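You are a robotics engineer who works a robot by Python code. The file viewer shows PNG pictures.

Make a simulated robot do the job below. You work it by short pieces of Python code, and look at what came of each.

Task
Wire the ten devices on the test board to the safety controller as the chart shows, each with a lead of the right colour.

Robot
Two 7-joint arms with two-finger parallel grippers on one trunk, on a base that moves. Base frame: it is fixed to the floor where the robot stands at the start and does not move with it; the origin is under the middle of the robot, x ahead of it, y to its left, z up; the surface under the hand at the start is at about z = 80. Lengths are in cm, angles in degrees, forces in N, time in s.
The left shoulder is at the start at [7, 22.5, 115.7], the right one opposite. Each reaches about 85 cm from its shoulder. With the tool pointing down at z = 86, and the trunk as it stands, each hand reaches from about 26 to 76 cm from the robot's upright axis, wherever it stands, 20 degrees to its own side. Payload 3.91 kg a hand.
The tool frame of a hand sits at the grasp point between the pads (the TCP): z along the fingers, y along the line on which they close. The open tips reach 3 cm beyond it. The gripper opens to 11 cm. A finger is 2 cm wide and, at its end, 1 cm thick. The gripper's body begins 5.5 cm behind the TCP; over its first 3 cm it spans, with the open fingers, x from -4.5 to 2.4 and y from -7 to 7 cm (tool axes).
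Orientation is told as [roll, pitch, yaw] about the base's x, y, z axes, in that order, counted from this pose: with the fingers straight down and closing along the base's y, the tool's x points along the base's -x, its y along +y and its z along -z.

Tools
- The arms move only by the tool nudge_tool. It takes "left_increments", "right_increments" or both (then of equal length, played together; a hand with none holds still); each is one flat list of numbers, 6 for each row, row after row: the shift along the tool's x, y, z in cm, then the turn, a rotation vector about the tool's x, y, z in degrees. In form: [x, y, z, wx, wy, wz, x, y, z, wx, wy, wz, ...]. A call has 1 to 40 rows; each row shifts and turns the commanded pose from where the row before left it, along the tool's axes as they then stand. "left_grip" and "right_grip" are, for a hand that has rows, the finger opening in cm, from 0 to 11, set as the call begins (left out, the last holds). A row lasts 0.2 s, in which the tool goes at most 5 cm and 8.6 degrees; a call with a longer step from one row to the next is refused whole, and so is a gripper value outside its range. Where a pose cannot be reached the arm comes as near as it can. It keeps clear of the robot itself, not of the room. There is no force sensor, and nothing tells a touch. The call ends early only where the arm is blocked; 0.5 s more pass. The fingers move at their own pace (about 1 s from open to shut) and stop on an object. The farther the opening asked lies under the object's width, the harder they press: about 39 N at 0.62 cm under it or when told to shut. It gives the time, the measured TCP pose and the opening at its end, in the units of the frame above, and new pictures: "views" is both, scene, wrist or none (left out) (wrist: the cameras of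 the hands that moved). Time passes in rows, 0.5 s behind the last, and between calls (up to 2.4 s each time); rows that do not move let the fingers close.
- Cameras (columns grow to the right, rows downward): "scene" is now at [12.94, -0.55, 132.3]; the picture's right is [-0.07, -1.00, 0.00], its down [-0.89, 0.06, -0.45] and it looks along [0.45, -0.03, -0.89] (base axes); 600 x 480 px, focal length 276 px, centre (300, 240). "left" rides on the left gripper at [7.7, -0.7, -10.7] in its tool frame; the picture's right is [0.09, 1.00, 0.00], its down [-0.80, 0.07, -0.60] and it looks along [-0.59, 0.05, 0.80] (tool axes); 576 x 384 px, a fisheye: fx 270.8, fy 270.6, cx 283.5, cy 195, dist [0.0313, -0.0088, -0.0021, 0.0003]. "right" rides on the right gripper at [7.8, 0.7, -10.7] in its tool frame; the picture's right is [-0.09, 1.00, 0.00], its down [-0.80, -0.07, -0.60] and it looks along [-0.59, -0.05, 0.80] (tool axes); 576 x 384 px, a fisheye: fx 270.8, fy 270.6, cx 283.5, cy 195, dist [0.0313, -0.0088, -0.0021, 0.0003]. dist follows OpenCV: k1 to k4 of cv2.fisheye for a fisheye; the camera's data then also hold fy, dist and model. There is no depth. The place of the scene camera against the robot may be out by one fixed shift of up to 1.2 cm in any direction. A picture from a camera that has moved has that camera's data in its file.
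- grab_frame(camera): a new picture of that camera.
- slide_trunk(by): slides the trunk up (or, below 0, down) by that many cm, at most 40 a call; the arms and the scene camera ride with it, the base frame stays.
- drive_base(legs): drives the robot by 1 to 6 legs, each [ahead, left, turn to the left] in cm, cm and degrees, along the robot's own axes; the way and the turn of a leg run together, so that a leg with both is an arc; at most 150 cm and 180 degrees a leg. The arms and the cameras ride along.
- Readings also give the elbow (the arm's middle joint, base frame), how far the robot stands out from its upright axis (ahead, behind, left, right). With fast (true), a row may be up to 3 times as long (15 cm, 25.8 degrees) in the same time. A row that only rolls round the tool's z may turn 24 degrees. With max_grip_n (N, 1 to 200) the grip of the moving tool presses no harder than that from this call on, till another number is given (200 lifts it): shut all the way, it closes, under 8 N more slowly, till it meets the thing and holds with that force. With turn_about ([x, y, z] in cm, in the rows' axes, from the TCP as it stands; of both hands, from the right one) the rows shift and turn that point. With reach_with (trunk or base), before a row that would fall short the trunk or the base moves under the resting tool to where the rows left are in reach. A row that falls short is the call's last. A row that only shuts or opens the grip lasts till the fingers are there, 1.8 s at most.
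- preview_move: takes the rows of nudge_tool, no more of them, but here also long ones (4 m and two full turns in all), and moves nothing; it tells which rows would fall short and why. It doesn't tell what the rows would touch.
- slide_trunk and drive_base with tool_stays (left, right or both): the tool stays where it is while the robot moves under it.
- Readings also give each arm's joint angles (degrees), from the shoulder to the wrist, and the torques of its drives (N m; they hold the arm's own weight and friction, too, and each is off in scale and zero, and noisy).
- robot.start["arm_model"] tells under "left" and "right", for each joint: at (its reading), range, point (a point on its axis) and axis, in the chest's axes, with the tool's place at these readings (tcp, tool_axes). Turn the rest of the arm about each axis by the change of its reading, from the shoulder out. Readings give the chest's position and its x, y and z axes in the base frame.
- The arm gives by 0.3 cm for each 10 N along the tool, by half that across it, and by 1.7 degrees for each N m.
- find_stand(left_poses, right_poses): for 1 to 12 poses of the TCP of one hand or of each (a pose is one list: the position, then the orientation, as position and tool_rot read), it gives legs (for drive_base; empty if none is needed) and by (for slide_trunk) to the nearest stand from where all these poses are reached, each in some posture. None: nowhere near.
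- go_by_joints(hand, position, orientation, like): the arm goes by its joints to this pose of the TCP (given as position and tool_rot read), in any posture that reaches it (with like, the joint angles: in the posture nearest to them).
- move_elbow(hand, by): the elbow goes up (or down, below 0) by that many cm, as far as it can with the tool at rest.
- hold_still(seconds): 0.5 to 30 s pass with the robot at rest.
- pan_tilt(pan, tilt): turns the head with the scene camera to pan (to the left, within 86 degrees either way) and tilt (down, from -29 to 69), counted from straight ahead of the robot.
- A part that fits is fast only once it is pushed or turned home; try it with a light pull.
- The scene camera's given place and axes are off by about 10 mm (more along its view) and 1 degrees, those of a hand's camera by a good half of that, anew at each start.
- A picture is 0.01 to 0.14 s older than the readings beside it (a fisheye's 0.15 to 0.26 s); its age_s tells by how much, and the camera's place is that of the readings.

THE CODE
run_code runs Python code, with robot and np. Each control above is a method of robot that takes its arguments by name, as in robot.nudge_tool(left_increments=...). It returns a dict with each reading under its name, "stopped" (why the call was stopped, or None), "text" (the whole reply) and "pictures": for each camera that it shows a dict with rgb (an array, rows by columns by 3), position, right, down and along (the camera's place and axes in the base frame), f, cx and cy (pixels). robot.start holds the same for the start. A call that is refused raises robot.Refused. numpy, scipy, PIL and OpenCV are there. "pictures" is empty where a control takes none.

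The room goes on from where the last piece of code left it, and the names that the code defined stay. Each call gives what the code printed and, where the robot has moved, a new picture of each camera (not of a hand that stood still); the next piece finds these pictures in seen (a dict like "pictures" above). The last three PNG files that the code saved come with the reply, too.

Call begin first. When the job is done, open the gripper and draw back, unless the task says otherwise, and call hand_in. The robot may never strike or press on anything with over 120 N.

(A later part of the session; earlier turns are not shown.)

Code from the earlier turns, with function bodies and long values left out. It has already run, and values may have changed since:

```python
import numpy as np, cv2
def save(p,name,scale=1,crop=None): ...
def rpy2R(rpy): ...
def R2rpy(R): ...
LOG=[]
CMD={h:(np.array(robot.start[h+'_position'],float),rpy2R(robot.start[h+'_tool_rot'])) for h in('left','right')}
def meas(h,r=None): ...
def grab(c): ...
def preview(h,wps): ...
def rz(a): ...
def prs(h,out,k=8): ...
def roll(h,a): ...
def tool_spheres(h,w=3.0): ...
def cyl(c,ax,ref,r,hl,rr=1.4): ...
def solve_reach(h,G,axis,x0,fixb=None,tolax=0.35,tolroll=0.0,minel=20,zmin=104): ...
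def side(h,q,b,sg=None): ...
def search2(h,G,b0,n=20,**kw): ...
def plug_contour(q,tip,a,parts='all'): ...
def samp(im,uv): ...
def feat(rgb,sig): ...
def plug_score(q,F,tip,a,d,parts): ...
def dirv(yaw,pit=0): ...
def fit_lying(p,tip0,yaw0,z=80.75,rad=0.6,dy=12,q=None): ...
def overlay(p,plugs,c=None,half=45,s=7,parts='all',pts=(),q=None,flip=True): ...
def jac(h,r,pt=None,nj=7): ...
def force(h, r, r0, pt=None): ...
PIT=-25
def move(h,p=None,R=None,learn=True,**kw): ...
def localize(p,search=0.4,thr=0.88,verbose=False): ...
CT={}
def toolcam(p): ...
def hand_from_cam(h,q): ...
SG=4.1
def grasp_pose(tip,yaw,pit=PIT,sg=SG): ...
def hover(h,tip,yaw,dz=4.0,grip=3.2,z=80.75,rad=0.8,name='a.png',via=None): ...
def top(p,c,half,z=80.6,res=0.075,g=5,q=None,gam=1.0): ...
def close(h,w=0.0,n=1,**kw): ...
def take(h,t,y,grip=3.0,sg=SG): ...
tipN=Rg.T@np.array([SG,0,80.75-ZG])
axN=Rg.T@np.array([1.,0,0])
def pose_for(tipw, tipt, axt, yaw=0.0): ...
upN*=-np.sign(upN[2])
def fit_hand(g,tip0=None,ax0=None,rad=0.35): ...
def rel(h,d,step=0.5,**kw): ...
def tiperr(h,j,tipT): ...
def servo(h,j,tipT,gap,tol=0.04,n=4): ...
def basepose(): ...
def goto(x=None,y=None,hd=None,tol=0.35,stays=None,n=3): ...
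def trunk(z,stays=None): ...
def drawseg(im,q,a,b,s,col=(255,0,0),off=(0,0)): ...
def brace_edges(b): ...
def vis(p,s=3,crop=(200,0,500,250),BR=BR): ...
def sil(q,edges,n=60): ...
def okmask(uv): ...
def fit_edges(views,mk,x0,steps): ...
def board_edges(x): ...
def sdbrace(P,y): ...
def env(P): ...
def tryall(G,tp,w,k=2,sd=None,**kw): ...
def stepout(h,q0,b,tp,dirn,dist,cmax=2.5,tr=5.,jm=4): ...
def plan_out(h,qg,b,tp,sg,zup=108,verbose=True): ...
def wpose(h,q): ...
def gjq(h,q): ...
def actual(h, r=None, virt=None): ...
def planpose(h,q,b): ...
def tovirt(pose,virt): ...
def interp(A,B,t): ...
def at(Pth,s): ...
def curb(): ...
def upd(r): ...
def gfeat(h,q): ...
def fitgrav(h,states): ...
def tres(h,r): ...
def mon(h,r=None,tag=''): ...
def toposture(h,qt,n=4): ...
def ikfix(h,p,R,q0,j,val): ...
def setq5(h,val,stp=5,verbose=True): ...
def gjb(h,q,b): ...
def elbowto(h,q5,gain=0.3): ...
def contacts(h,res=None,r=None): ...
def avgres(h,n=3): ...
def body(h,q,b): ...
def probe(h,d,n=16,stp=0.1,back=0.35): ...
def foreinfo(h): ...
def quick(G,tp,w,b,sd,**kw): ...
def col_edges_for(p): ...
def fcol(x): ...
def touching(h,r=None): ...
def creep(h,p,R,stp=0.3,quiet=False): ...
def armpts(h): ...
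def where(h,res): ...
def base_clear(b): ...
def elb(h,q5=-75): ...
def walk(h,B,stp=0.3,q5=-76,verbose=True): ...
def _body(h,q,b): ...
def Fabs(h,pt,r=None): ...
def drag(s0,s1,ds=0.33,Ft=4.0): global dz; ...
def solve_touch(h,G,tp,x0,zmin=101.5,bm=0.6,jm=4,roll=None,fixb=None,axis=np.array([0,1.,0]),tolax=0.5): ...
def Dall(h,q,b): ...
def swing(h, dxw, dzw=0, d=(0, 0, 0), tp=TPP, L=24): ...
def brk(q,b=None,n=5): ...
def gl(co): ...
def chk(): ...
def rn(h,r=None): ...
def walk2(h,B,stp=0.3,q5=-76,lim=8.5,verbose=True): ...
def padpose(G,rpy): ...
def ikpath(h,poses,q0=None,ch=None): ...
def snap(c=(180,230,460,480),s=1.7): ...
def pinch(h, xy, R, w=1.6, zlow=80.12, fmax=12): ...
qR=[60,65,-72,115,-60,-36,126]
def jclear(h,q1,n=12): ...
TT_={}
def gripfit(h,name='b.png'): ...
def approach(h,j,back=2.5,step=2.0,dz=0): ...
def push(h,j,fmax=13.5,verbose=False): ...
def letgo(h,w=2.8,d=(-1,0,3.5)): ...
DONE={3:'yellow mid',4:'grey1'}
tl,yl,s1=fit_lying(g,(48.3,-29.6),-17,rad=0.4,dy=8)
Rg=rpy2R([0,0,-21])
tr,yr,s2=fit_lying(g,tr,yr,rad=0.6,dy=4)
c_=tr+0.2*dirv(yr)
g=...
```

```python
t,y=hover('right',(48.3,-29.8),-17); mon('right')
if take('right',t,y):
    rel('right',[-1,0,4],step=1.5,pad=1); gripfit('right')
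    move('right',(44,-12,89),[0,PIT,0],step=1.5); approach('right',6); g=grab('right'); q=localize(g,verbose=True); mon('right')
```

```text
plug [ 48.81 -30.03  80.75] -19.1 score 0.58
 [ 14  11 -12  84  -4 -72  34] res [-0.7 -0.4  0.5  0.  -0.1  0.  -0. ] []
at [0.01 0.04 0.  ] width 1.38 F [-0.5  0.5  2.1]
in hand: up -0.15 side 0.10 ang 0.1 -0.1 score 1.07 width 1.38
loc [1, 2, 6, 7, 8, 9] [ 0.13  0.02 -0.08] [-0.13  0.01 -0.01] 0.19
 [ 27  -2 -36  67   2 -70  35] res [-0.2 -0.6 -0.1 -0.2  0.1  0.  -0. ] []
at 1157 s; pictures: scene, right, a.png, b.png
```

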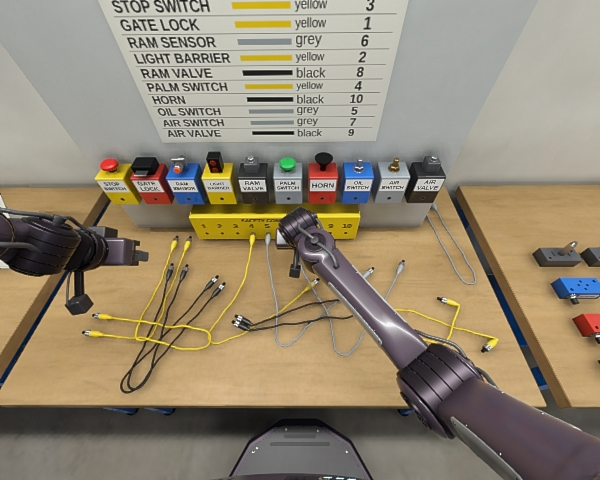

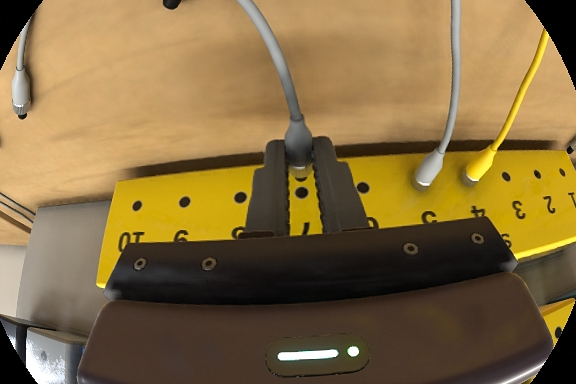

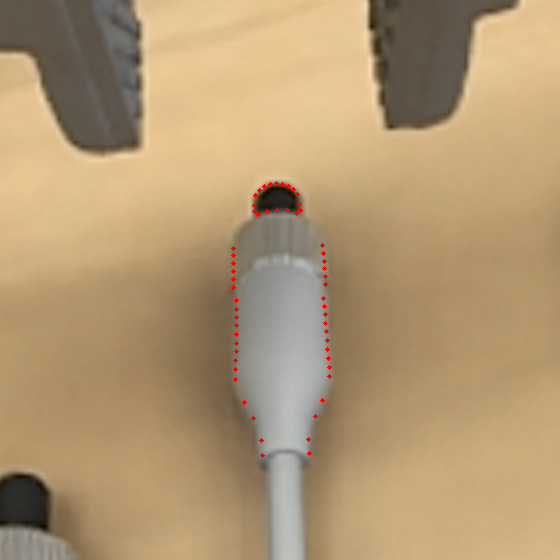

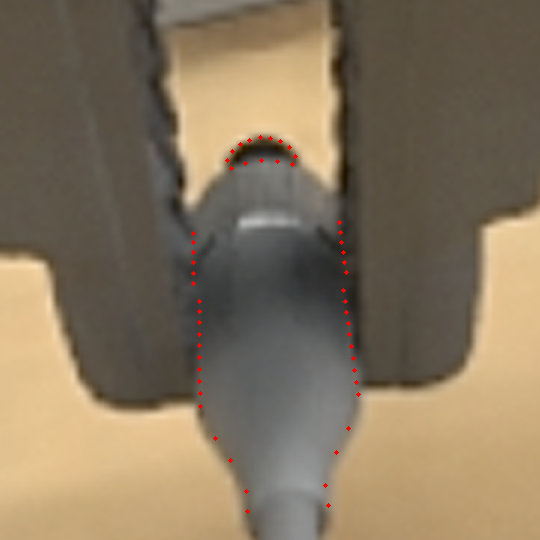

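```python
upT=np.array([-axN[2],0,axN[0]]); print(upT,upN)
ZAT={}
def raycorr(h,t,up_p,ax_p=-0.1,su=0.08,sa=0.2):
    d=t-CT[h][0]; d/=np.linalg.norm(d); u=(t-tipN)@upT; a=(t-tipN)@axN; du,da=d@upT,d@axN
    lam=(du*(up_p-u)/su**2+da*(ax_p-a)/sa**2)/(du**2/su**2+da**2/sa**2); t2=t+lam*d
    print('  tip: up %.2f axial %.2f'%((t2-tipN)@upT,(t2-tipN)@axN)); return t2
TT_['right']=raycorr('right',TT_['right'],0.10)
ok=push('right',6)
g=grab('right'); save(g['rgb'][100:260,200:400],'a.png',4)
if ok: letgo('right')
```

```text
[-0.42  0.   -0.91] [-0.42  0.   -0.91]
  tip: up 0.04 axial -0.32
  err [-2.7   0.03  0.31] n 6
  err [-1.71 -0.09  0.09] n 4
  err [-0.89  0.08 -0.09] n 6
  err [-1.31 -0.11 -0.13] n 6
  err [-1.34 -0.12 -0.1 ] n 6
  err [-0.54  0.01  0.02] n 6
-0.39:-0.33/-1 -0.24:-0.20/-0 -0.09:0.04/-1 0.06:0.12/-0 0.21:0.22/2 0.36:0.33/2 0.51:0.43/3 0.66:0.56/5 0.81:0.67/7 0.96:0.72/9 1.11:0.92/7 1.26:1.11/8 1.41:1.18/9 1.56:1.18/13 1.71:1.19/16 | lateral [ 0.   -0.06] [-1.4 -0.6]
pull 1.29:1.19/9.6 1.09:1.19/3.4 0.94:1.19/0.0 0.79:1.19/-2.7 0.64:1.19/-6.1 HELD
reseat [ 1.18  0.   -0.05] [-14.4  -1.   -2.6]
at 1174 s; pictures: scene, right, a.png
```

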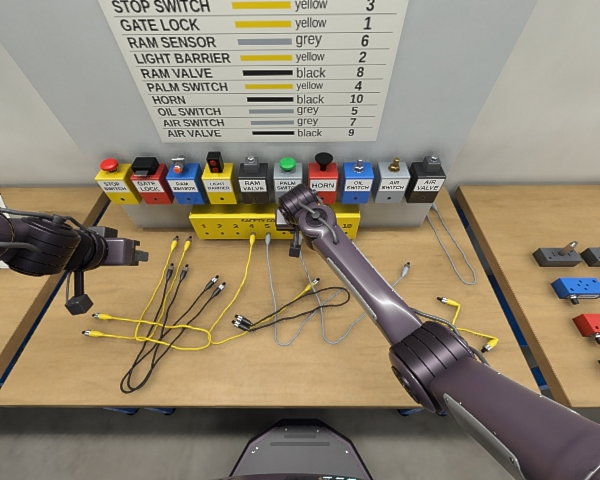

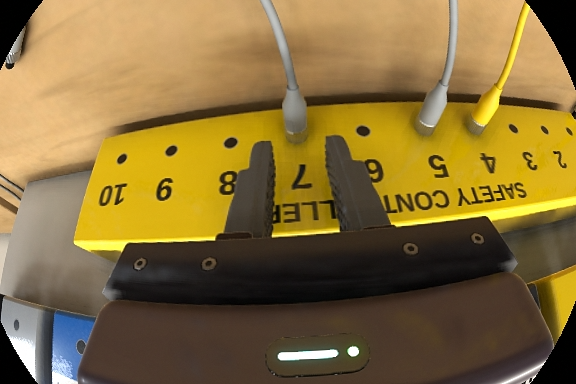

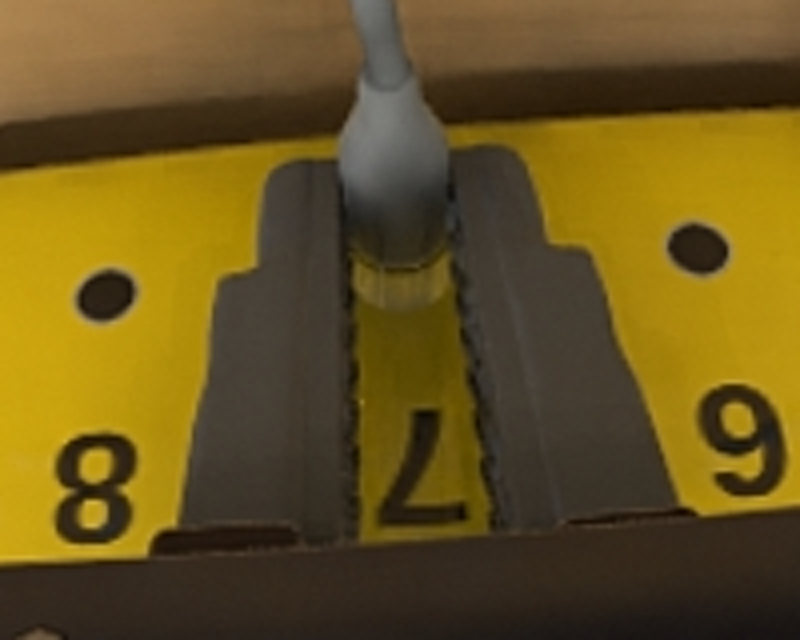

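```python
DONE[6]='grey2'
qP=np.array([65,88,-72,112,-55,-36,126.])
for h in('left','right'): p,R=wpose(h,qP); print(h,p,R2rpy(R))
def park(h,q=None):
    q=qP if q is None else q; p,R=CMD[h]
    if p[0]>40 or p[2]<98: move(h,[min(p[0],42),p[1],max(p[2],92)],R); move(h,[min(p[0],36),p[1],max(p[2],100)],R)
    m=jclear(h,q)
    if min(m.values())>5: gjq(h,q)
    else: print('park not clear',m)
def view(c=(35,0),half=(62,27),res=0.068,name='top.png',z=80.6):
    gs=grab('scene'); save(top(gs,c,half,res=res,z=z),name); return gs
park('right'); park('left'); gs=view()
```

```text
left [ 37.06  41.69 107.62] [  7.11 -41.51  20.24]
right [ 37.5  -53.09 107.79] [ -7.37 -41.58 -19.53]
park not clear {'board': 10.4, 'dev': 4.3, 'table': 17.3, 'cardL': 70.5, 'partsR': 20.7}
at 1178 s; pictures: scene, right, left, top.png
```

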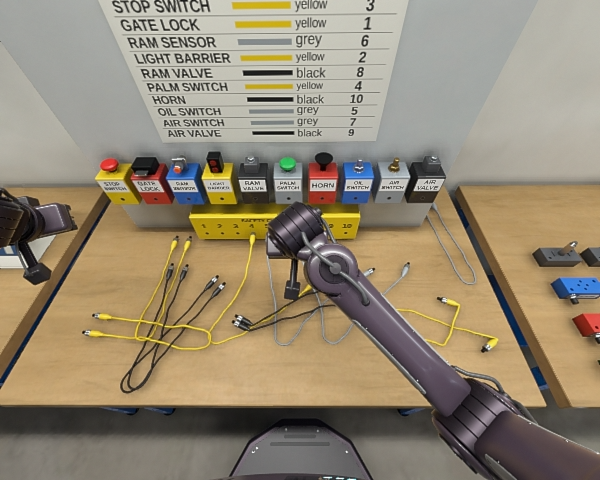

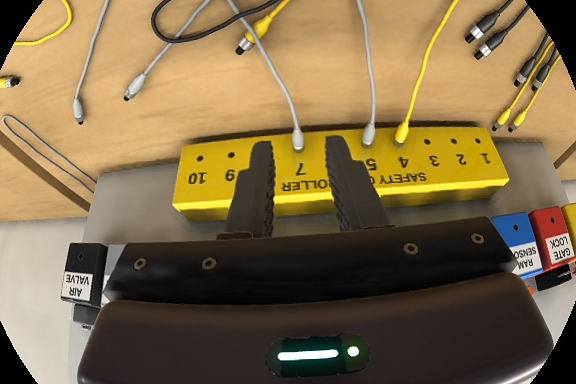

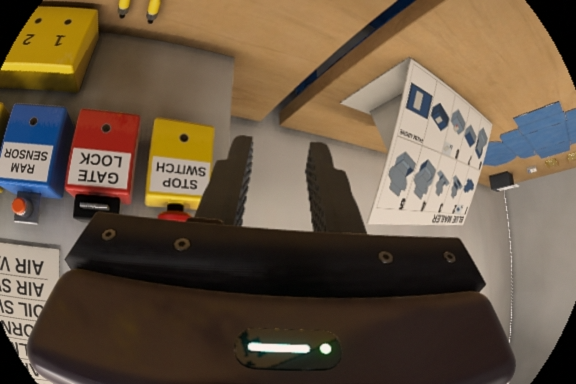

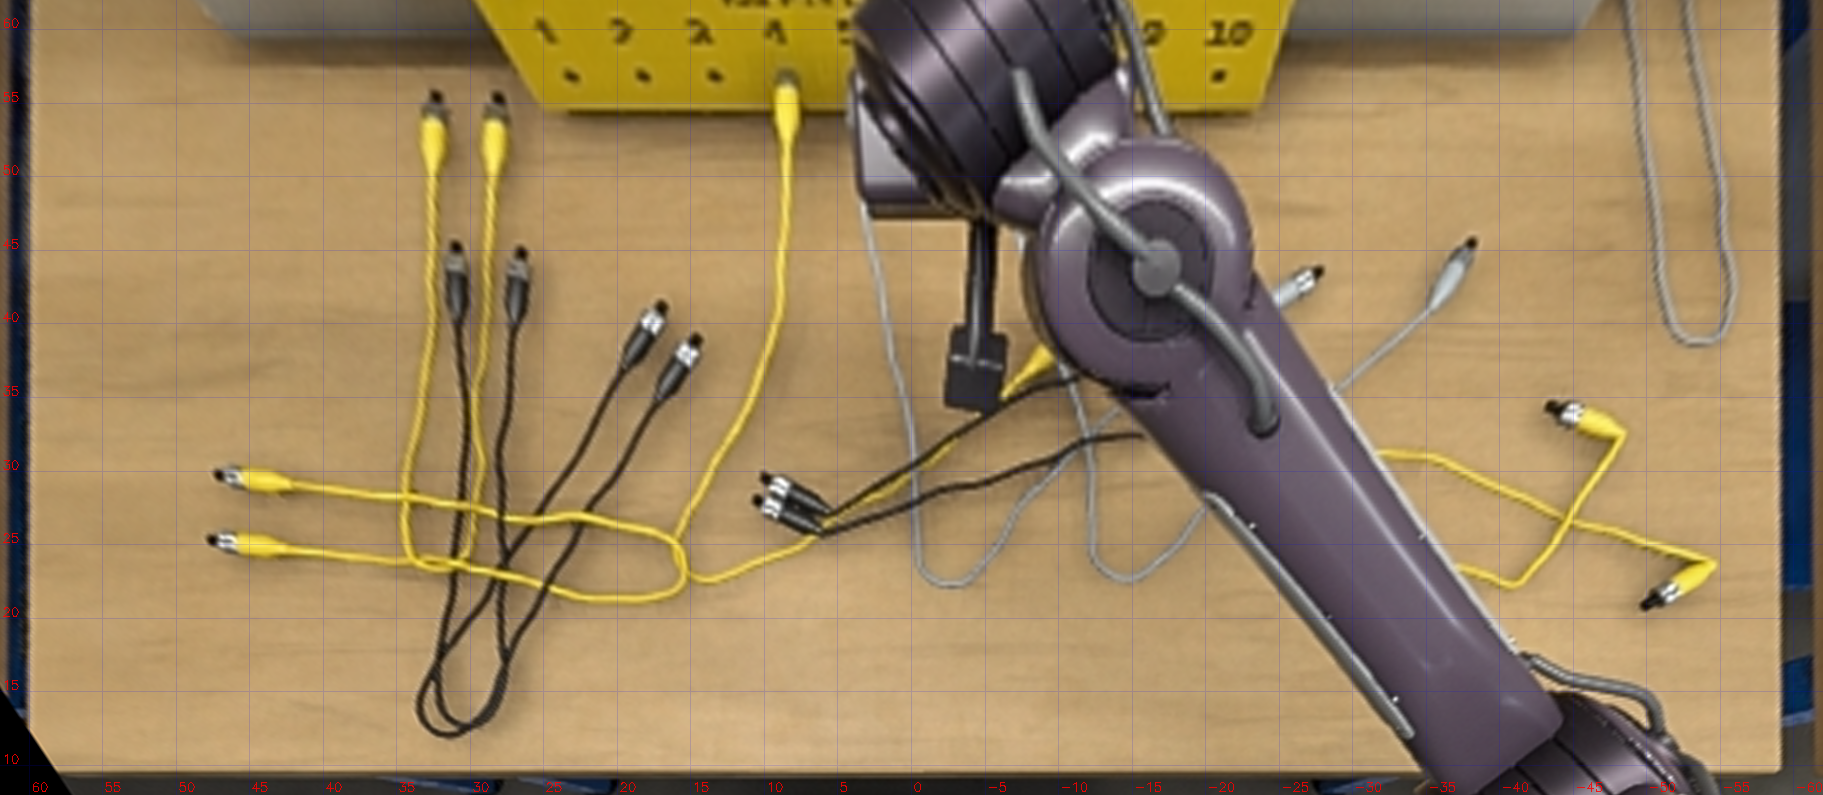

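```python
qP=np.array([58,85,-72,120,-55,-36,126.])
def park(h,q=None):
    q=qP if q is None else q; p,R=CMD[h]; b=basepose(); sg=1 if h=='left' else -1
    if p[0]>40 or p[2]<98: move(h,[min(p[0],42),p[1],max(p[2],92)],R); move(h,[min(p[0],36),p[1],max(p[2],100)],R)
    if min(jclear(h,q).values())<=5: move(h,np.r_[b[:2],0]+rz(b[2])@[44,sg*28,103],rpy2R([0,-30,b[2]]))
    m=jclear(h,q)
    if min(m.values())>5: gjq(h,q)
    else: print('park not clear',m)
park('right'); goto(-20,15,0,n=1); gjq('right',np.array(qR,float))
r=preview('right',[((27,7,95),[0,-15,55]),((27,7,88),[0,-15,55])])
move('right',(27,7,95),[0,-15,55],grip=6); move('right',(27,7,88),[0,-15,55],pad=2); mon('right')
g=grab('right'); save(top(g,(28,5),(10,7),z=80.7,res=0.02,g=2,gam=0.7),'a.png')
```

```text
base [-19.92  15.31   0.2 ]
every row is in reach
 [ 57  36 -82  93 -62 -26  80] res [-0.1 -0.3 -0.   0.2  0.1 -0.1  0. ] []
at 1188 s; pictures: scene, right, left, a.png
```

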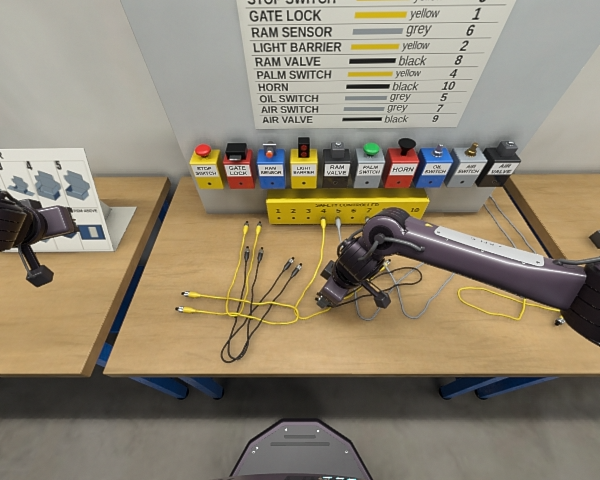

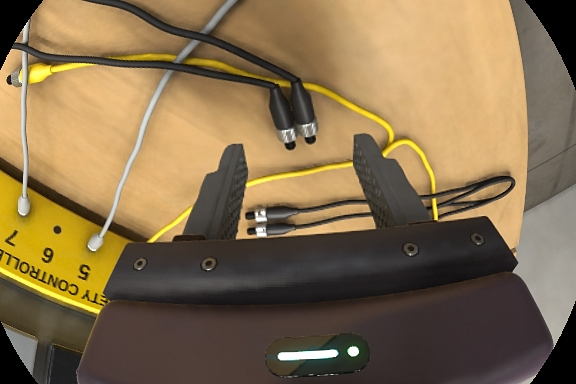

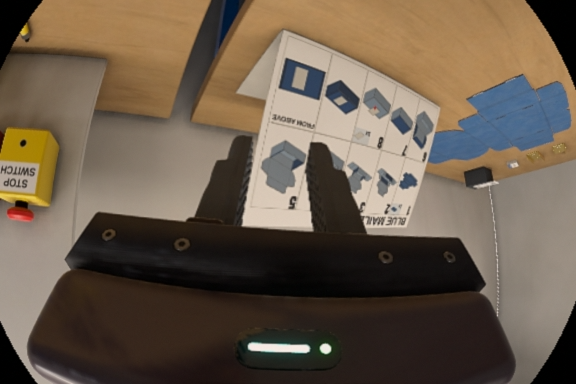

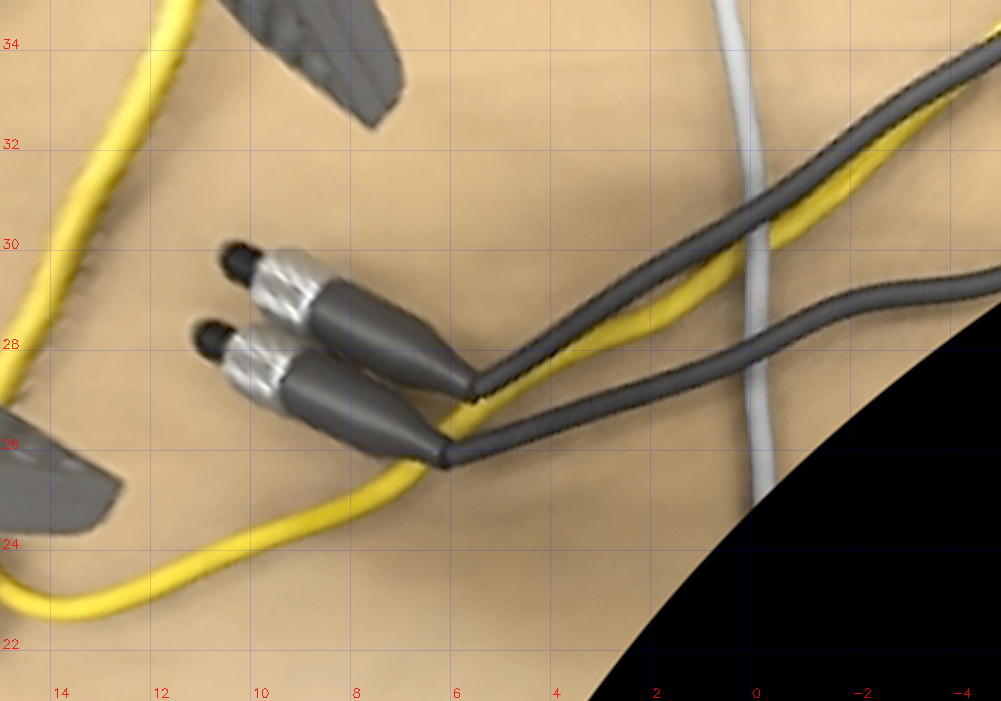

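```python
print(meas('left')[0])
tl,yl,s1=fit_lying(g,(28.3,10.9),63,rad=0.4,dy=8); tr,yr,s2=fit_lying(g,(29.9,10.3),62,rad=0.4,dy=8); print(tl,yl,s1,tr,yr,s2)
Rg=rpy2R([0,0,yr]); c_=tr+0.25*dirv(yr)
move('right',np.r_[c_[:2],86.5],Rg,grip=1.2,pad=2); g=grab('right'); tr,yr,s2=fit_lying(g,tr,yr,rad=0.4,dy=4); print(tr,yr,s2); c_=tr+0.25*dirv(yr)
save(overlay(g,[(tr,dirv(yr))],half=60,s=5),'b.png')
if pinch('right',c_[:2],Rg,w=1.2,zlow=80.3,fmax=10):
    move('right',CMD['right'][0]+[5,-2.5,0.4],rpy2R([0,0,35]),step=0.8,rstep=4); mon('right'); close('right',2.2,max_grip_n=200); move('right',CMD['right'][0]+[-2,-1,5],[0,-15,35],step=2,pad=2)
    g=grab('right'); save(top(g,(30,5),(10,8),z=80.7,res=0.022,g=2,gam=0.7),'a.png')
```

```text
[ 30.6   62.92 107.5 ]
[28.26 10.85 80.75] 63.56735937679904 0.5894901990645264 [29.79 10.28 80.75] 62.095645596180695 0.5823303223894121
[29.76 10.45 80.75] 61.75540149209341 0.5734168641725788
down [0.06 0.04 0.42] [0.3 0.8 8.3]
at 1192 s; pictures: scene, right, b.png
```

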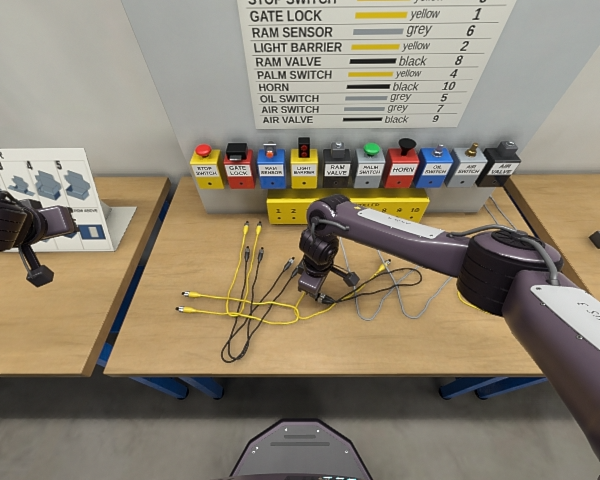

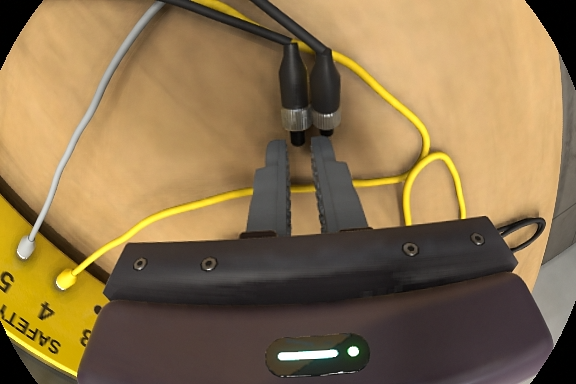

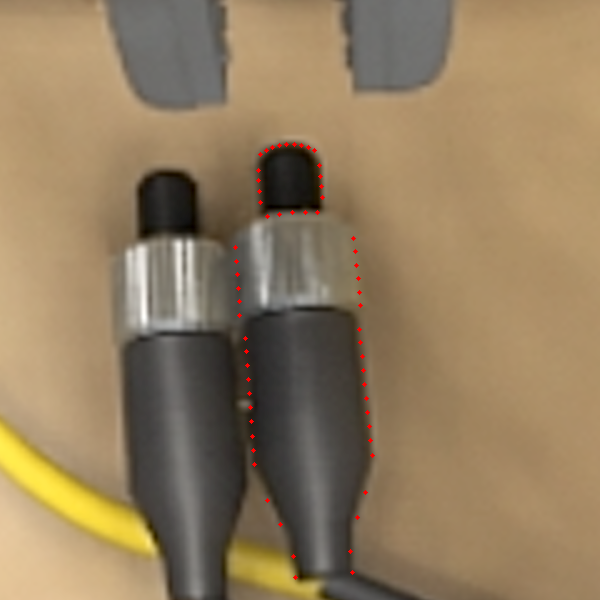

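```python
rel('right',[0,0,1.0]); sd_=dirv(yr-90)
if pinch('right',(c_+0.24*sd_)[:2],Rg,w=1.2,zlow=80.3,fmax=10):
    move('right',CMD['right'][0]+[5,-2.5,0.4],rpy2R([0,0,35]),step=0.8,rstep=4); mon('right'); close('right',2.2,max_grip_n=200); move('right',CMD['right'][0]+[-2,-1,5],[0,-15,35],step=2,pad=2)
    g=grab('right'); save(top(g,(30,5),(10,8),z=80.7,res=0.022,g=2,gam=0.7),'a.png')
```

```text
down [-0.14 -0.19 -0.1 ] [ 0.3 -0.2  1.8]
width 0.76
 [ 62   9 -83  46 -72 -21  87] res [ 0.1 -0.5  0.2 -0.1 -0.1 -0.1  0. ] []
at 1201 s; pictures: scene, right, a.png
```

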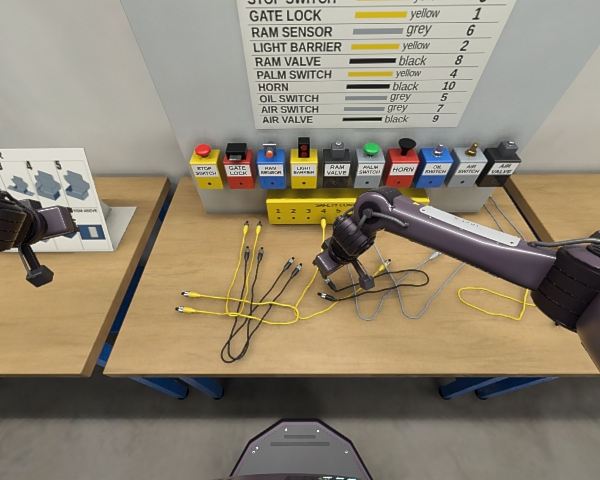

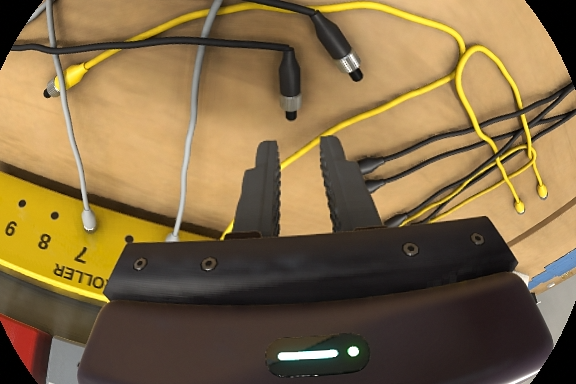

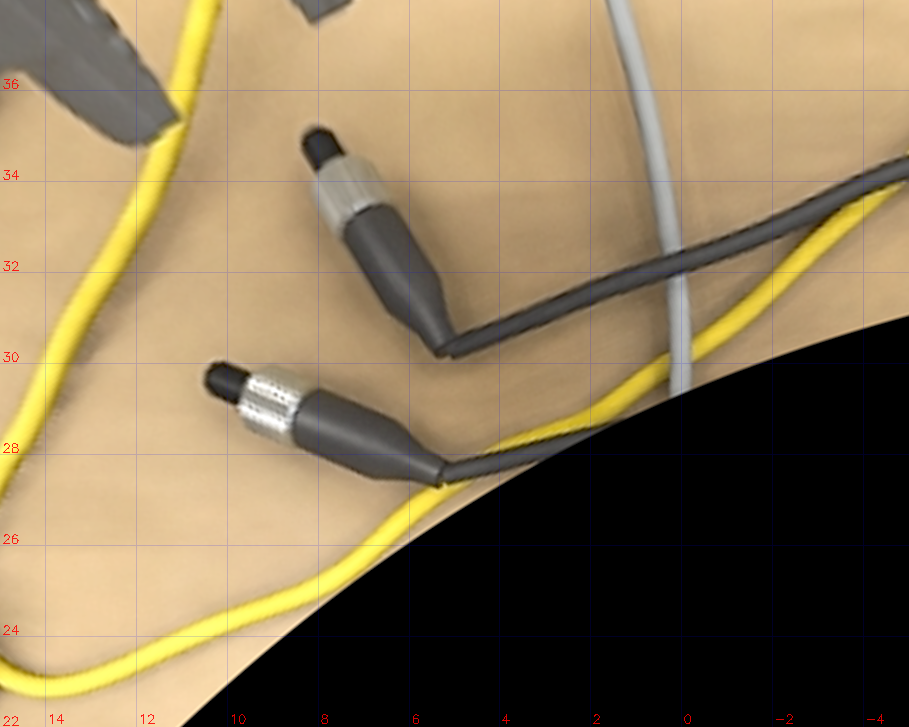

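```python
def take(h,t,y,grip=3.0,sg=SG,dz=0):
    p,R=grasp_pose(t,y,sg=sg); p=p+[0,0,dz]; move(h,p+[0,0,1.6],R,grip=grip); r0=move(h,p+[0,0,0.8],R); r=move(h,p,R,step=0.5,learn=False); F=force(h,r,r0)
    if F[2]>4: print('touch on the way down',F.round(1),meas(h)[0]-p); return False
    r=close(h,0,max_grip_n=200); e=meas(h)[0]-p; ZAT[h]=e[2]+dz; print('at',e,'width',r[h+'_width'],'F',force(h,r,r0).round(1)); return abs(r[h+'_width']-1.37)<0.12
def grip_est(h,su=0.08):
    t=gripfit(h); TT_[h]=raycorr(h,t,0.10-ZAT[h],su=su)
t,y=hover('right',(35.0,8.1),31)
if take('right',t,y):
    rel('right',[0,0,5],step=1.5,pad=1); grip_est('right'); g=grab('right'); save(g,'c.png',1.5)
```

```text
plug [34.95  7.73 80.75] 32.1 score 0.59
at [0.04 0.08 0.09] width 1.34 F [ 0.7  0.9 -1.7]
in hand: up 0.13 side 0.10 ang 0.3 -0.6 score 1.16 width 1.34
  tip: up 0.07 axial 0.11
at 1206 s; pictures: scene, right, a.png, b.png, c.png
```

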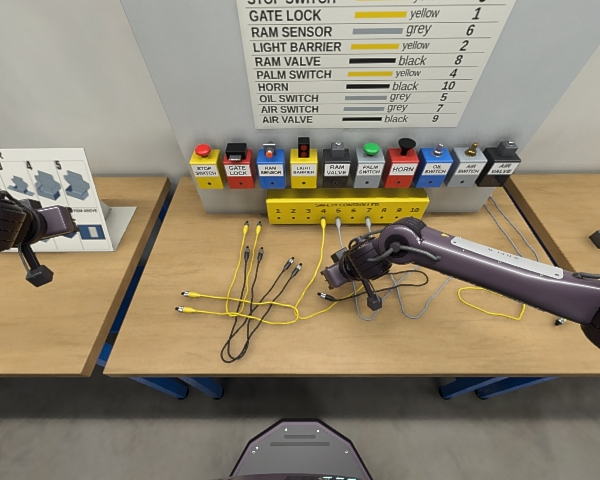

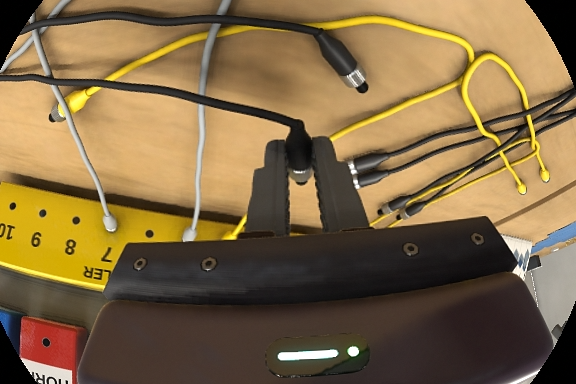

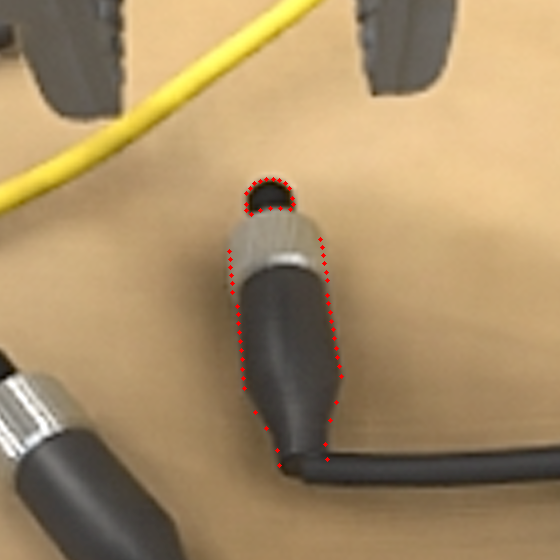

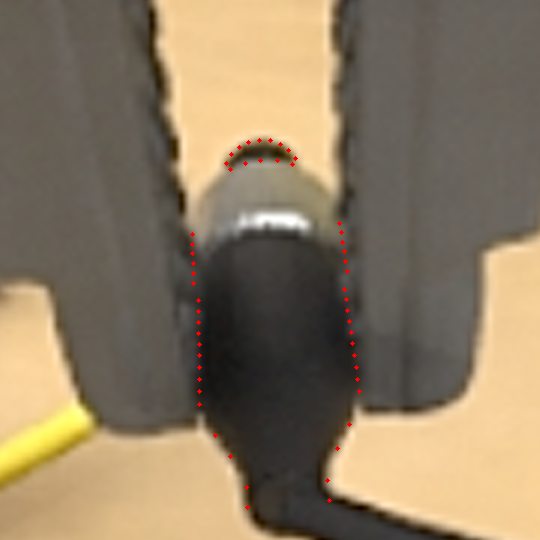

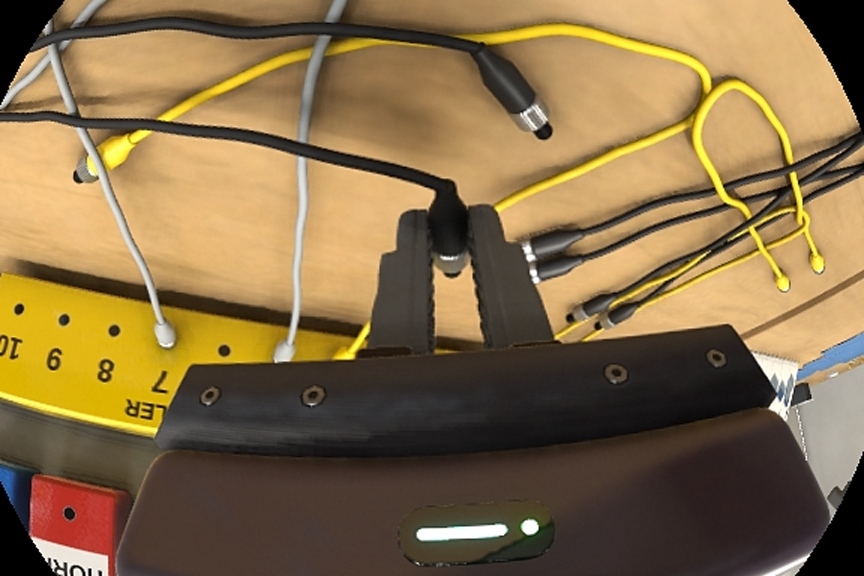

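```python
move('right',(40,-3,100),[0,PIT,10],step=1.5)
goto(-17,0,0,stays='right',n=1)
move('right',(43,-22,103),[0,PIT,0],step=1.5); move('right',(38,-22,92),[0,PIT,0],step=1.5); approach('right',9,step=1.5); g=grab('right'); q=localize(g,verbose=True); mon('right')
TT_['right']=raycorr('right',gripfit('right'),0.10-ZAT['right'])
```

```text
base [-17.2    0.25   0.2 ]
loc [5, 7, 9] [-0.06  0.01 -0.08] [-0.03  0.04 -0.04] 0.08
 [ 57  32 -74  65 -47 -32 103] res [-0.2  0.4  0.1  0.3 -0.   0.   0. ] []
in hand: up 0.13 side 0.10 ang 0.3 -0.7 score 0.91 width 1.34
  tip: up 0.07 axial 0.11
at 1220 s; pictures: scene, right, left, b.png
```

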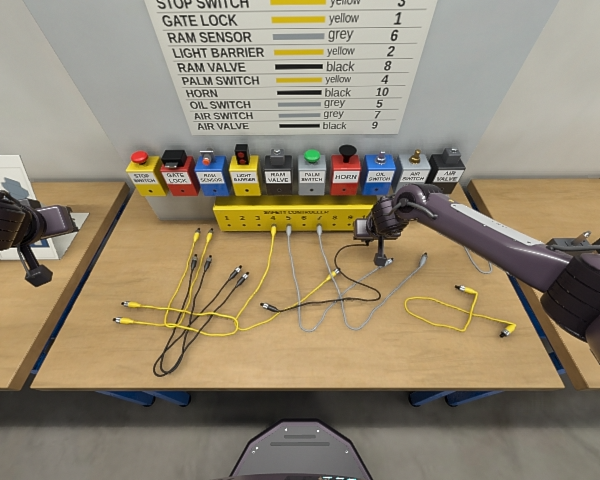

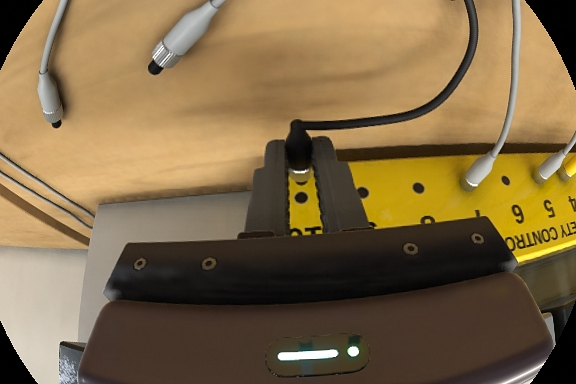

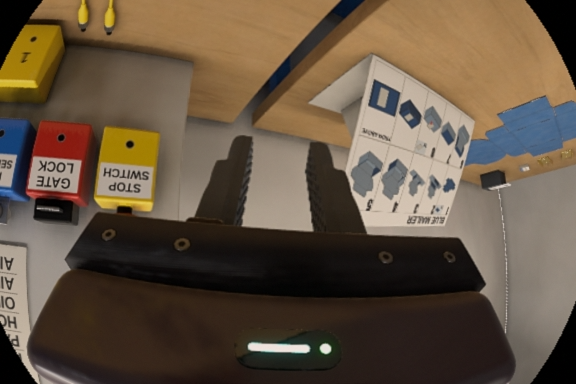

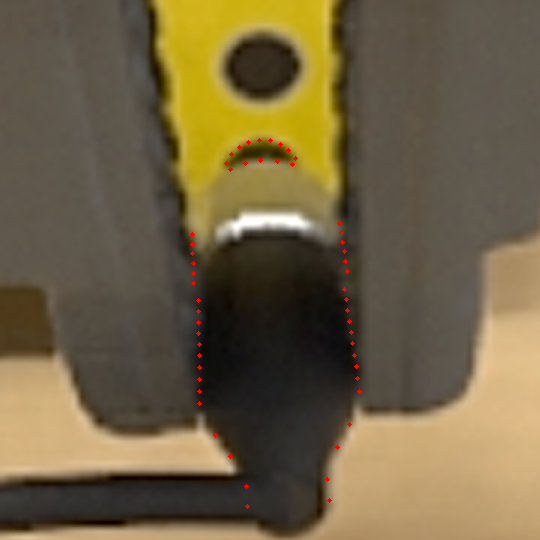

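```python
ims=[]; C_=(230,200,470,400); R_=rpy2R([0,PIT,0])
for p_ in [(42,-21,95),(34,-22,106),(24,-22,102),(20,-21,89),(36,-20.5,87.5)]:
    move('right',p_,R_,step=1.5,pad=1); snap(C_,1.6)
approach('right',9,step=1.5); save(np.hstack(ims),'s.png'); mon('right')
```

```text
[ 67  32 -93  65 -45 -23 114] res [ 0.   0.4  0.1  0.2  0.1 -0.1 -0. ] []
at 1234 s; pictures: scene, s.png
```

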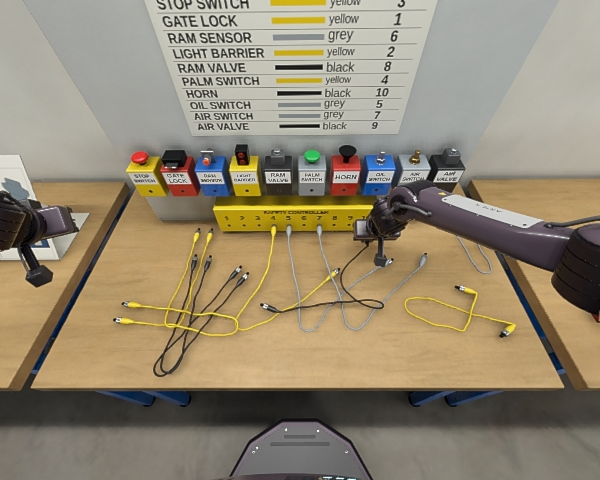

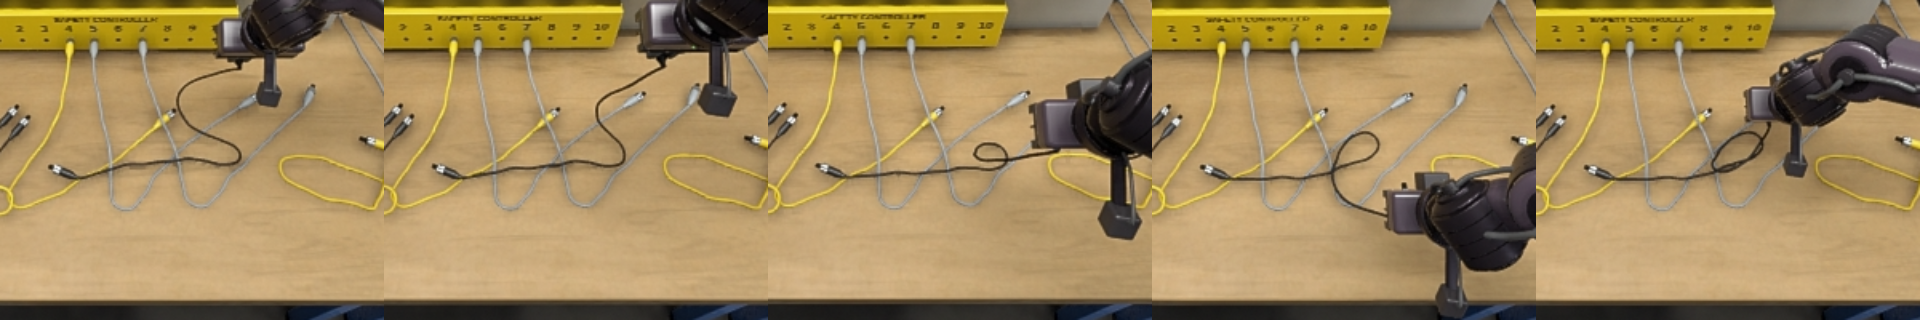

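```python
ok=push('right',9)
if ok: letgo('right'); DONE[9]='blackH'; move('right',(42,-16,92),[0,PIT,0],pad=2); g=grab('right'); save(g,'c.png',2)
```

```text
err [-2.54  0.09 -0.22] n 3
  err [-1.41 -0.07  0.01] n 3
  err [-1.29 -0.03  0.1 ] n 4
  err [-1.23  0.11 -0.01] n 2
  err [-1.23  0.11 -0.02] n 2
  err [-0.39 -0.07 -0.19] n 4
  err [-0.26  0.   -0.03] n 3
-0.11:-0.18/-0 0.04:-0.02/1 0.19:0.11/6 0.34:0.15/5 0.49:0.12/9 0.64:0.17/12 0.79:0.16/15 0.94:0.69/8 1.09:0.73/8 1.24:0.77/10 1.39:0.92/10 1.54:1.11/10 1.69:1.23/13 1.84:1.23/16 | lateral [ 0.03 -0.07] [-1.9  1.6]
pull 1.33:1.21/7.9 1.13:1.25/1.4 0.98:1.24/-0.2 0.83:1.21/-4.1 HELD
reseat [ 1.22  0.02 -0.06] [-9.6 -0.4 -2.6]
at 1250 s; pictures: scene, right, c.png
```

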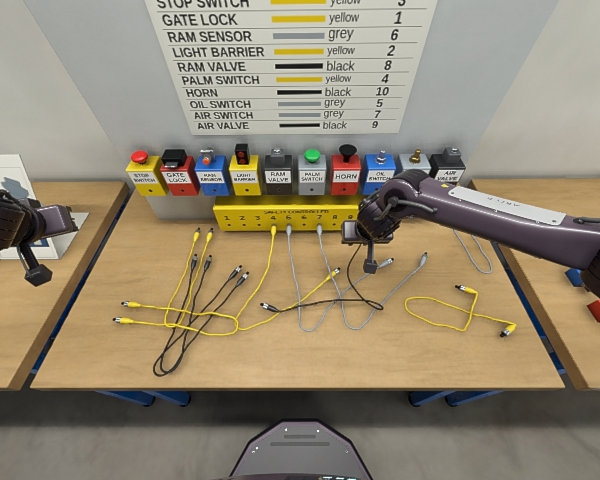

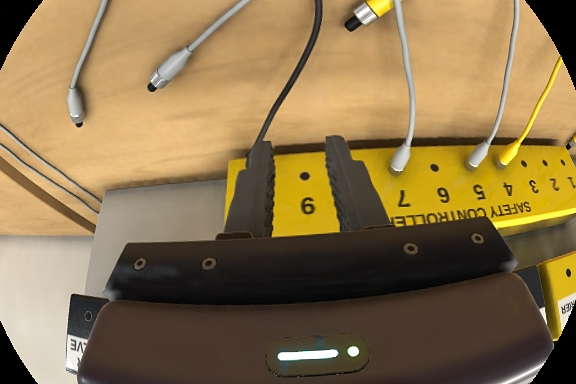

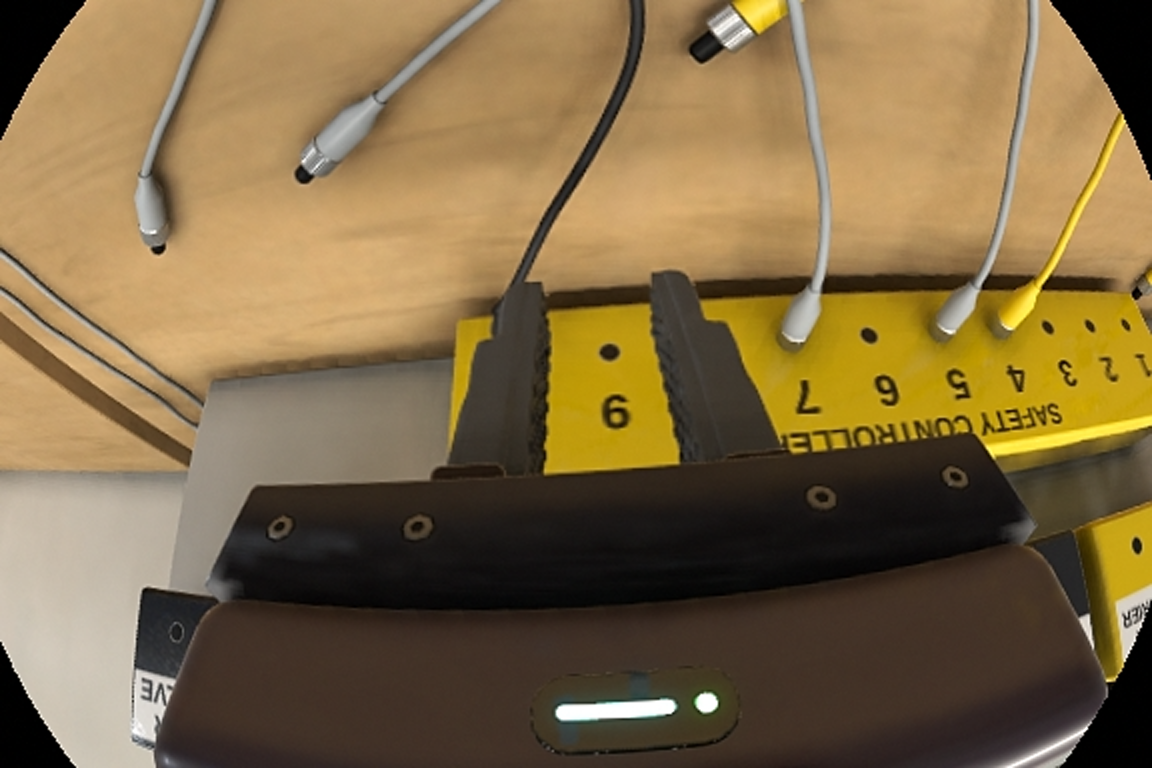

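```python
def servo(h,j,tipT,gap,tol=0.045,n=6):
    log=[]
    for i in range(n):
        e,g,q=tiperr(h,j,tipT); log.append('%s n%d'%(e.round(2),g['n'])); d=np.array([-gap,0,0])-e
        if np.abs(d[1:]).max()<tol and abs(d[0])<0.3: break
        if abs(d[0])<0.3: d[0]=0
        if i<n-1: rel(h,d*[1,0.75,0.75] if i else d,pad=2)
    print('  ',' '.join(log)); return e,g,q
park('right',np.array(qR,float))
move('left',np.r_[basepose()[:2],0]+[36,42,112],None)
goto(-17,32,0,n=2); print(meas('left')[0],actual('left'))
t,y=hover('right',(45,26.5),-2,via=95,grip=2.2); g=LOG[-1]; save(top(g,(42,28),(8,8),z=80.6,res=0.022,g=2,gam=0.7),'c.png')
```

```text
STOPPED None ['left hand out of reach, approached as far as the arm can: row 6 (row 6: joint 4 at its end (1 is at the shoulder); short by 1.3 cm and 0.0 degrees)']
Traceback (most recent call last):
  File "code189", line 10, in <module>
    move('left',np.r_[basepose()[:2],0]+[36,42,112],None)
    ~~~~^^^^^^^^^^^^^^^^^^^^^^^^^^^^^^^^^^^^^^^^^^^^^^^^^
  File "code49", line 4, in move
    prev=ST['r'][h+'_position']; r=_move(h,p,R,**kw)
                                   ~~~~~^^^^^^^^^^^^
  File "code9", line 14, in move
    print('STOPPED',r['stopped'],odd); resync([h]); raise RuntimeError('move stopped')
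                                                    ^^^^^^^^^^^^^^^^^^^^^^^^^^^^^^^^^^
RuntimeError: move stopped
at 1255 s; pictures: scene, right, left
```

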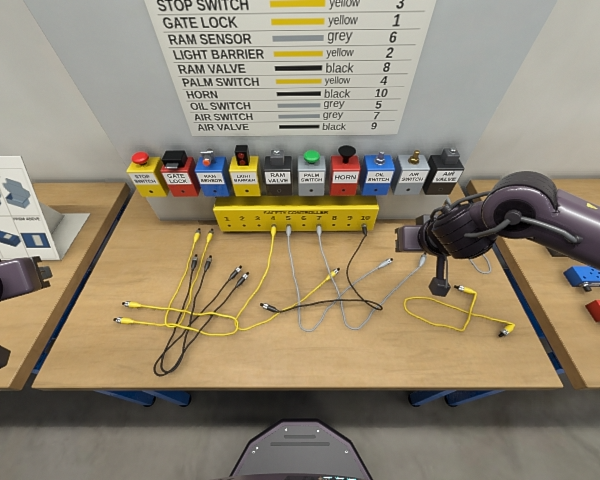

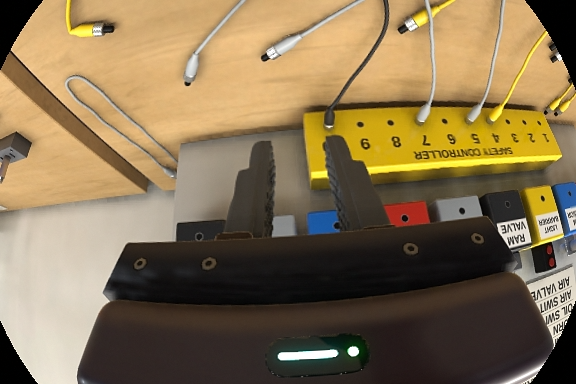

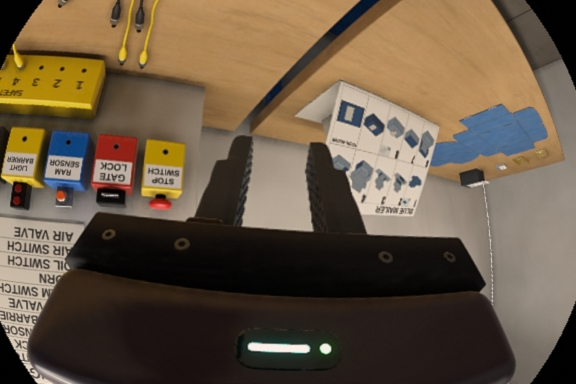

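```python
move('left',CMD['left'][0]+[4,0,0],None)
goto(-17,32,0,n=2); print(meas('left')[0],actual('left'))
t,y=hover('right',(45,26.5),-2,via=95,grip=2.2); g=LOG[-1]; save(top(g,(42,28),(8,8),z=80.6,res=0.022,g=2,gam=0.7),'c.png')
```

```text
base [-17.    32.06   0.2 ]
[ 24.03  74.21 111.68] {}
plug [45.29 26.35 80.75] -5.7 score 0.61
at 1261 s; pictures: scene, right, left, a.png, c.png
```

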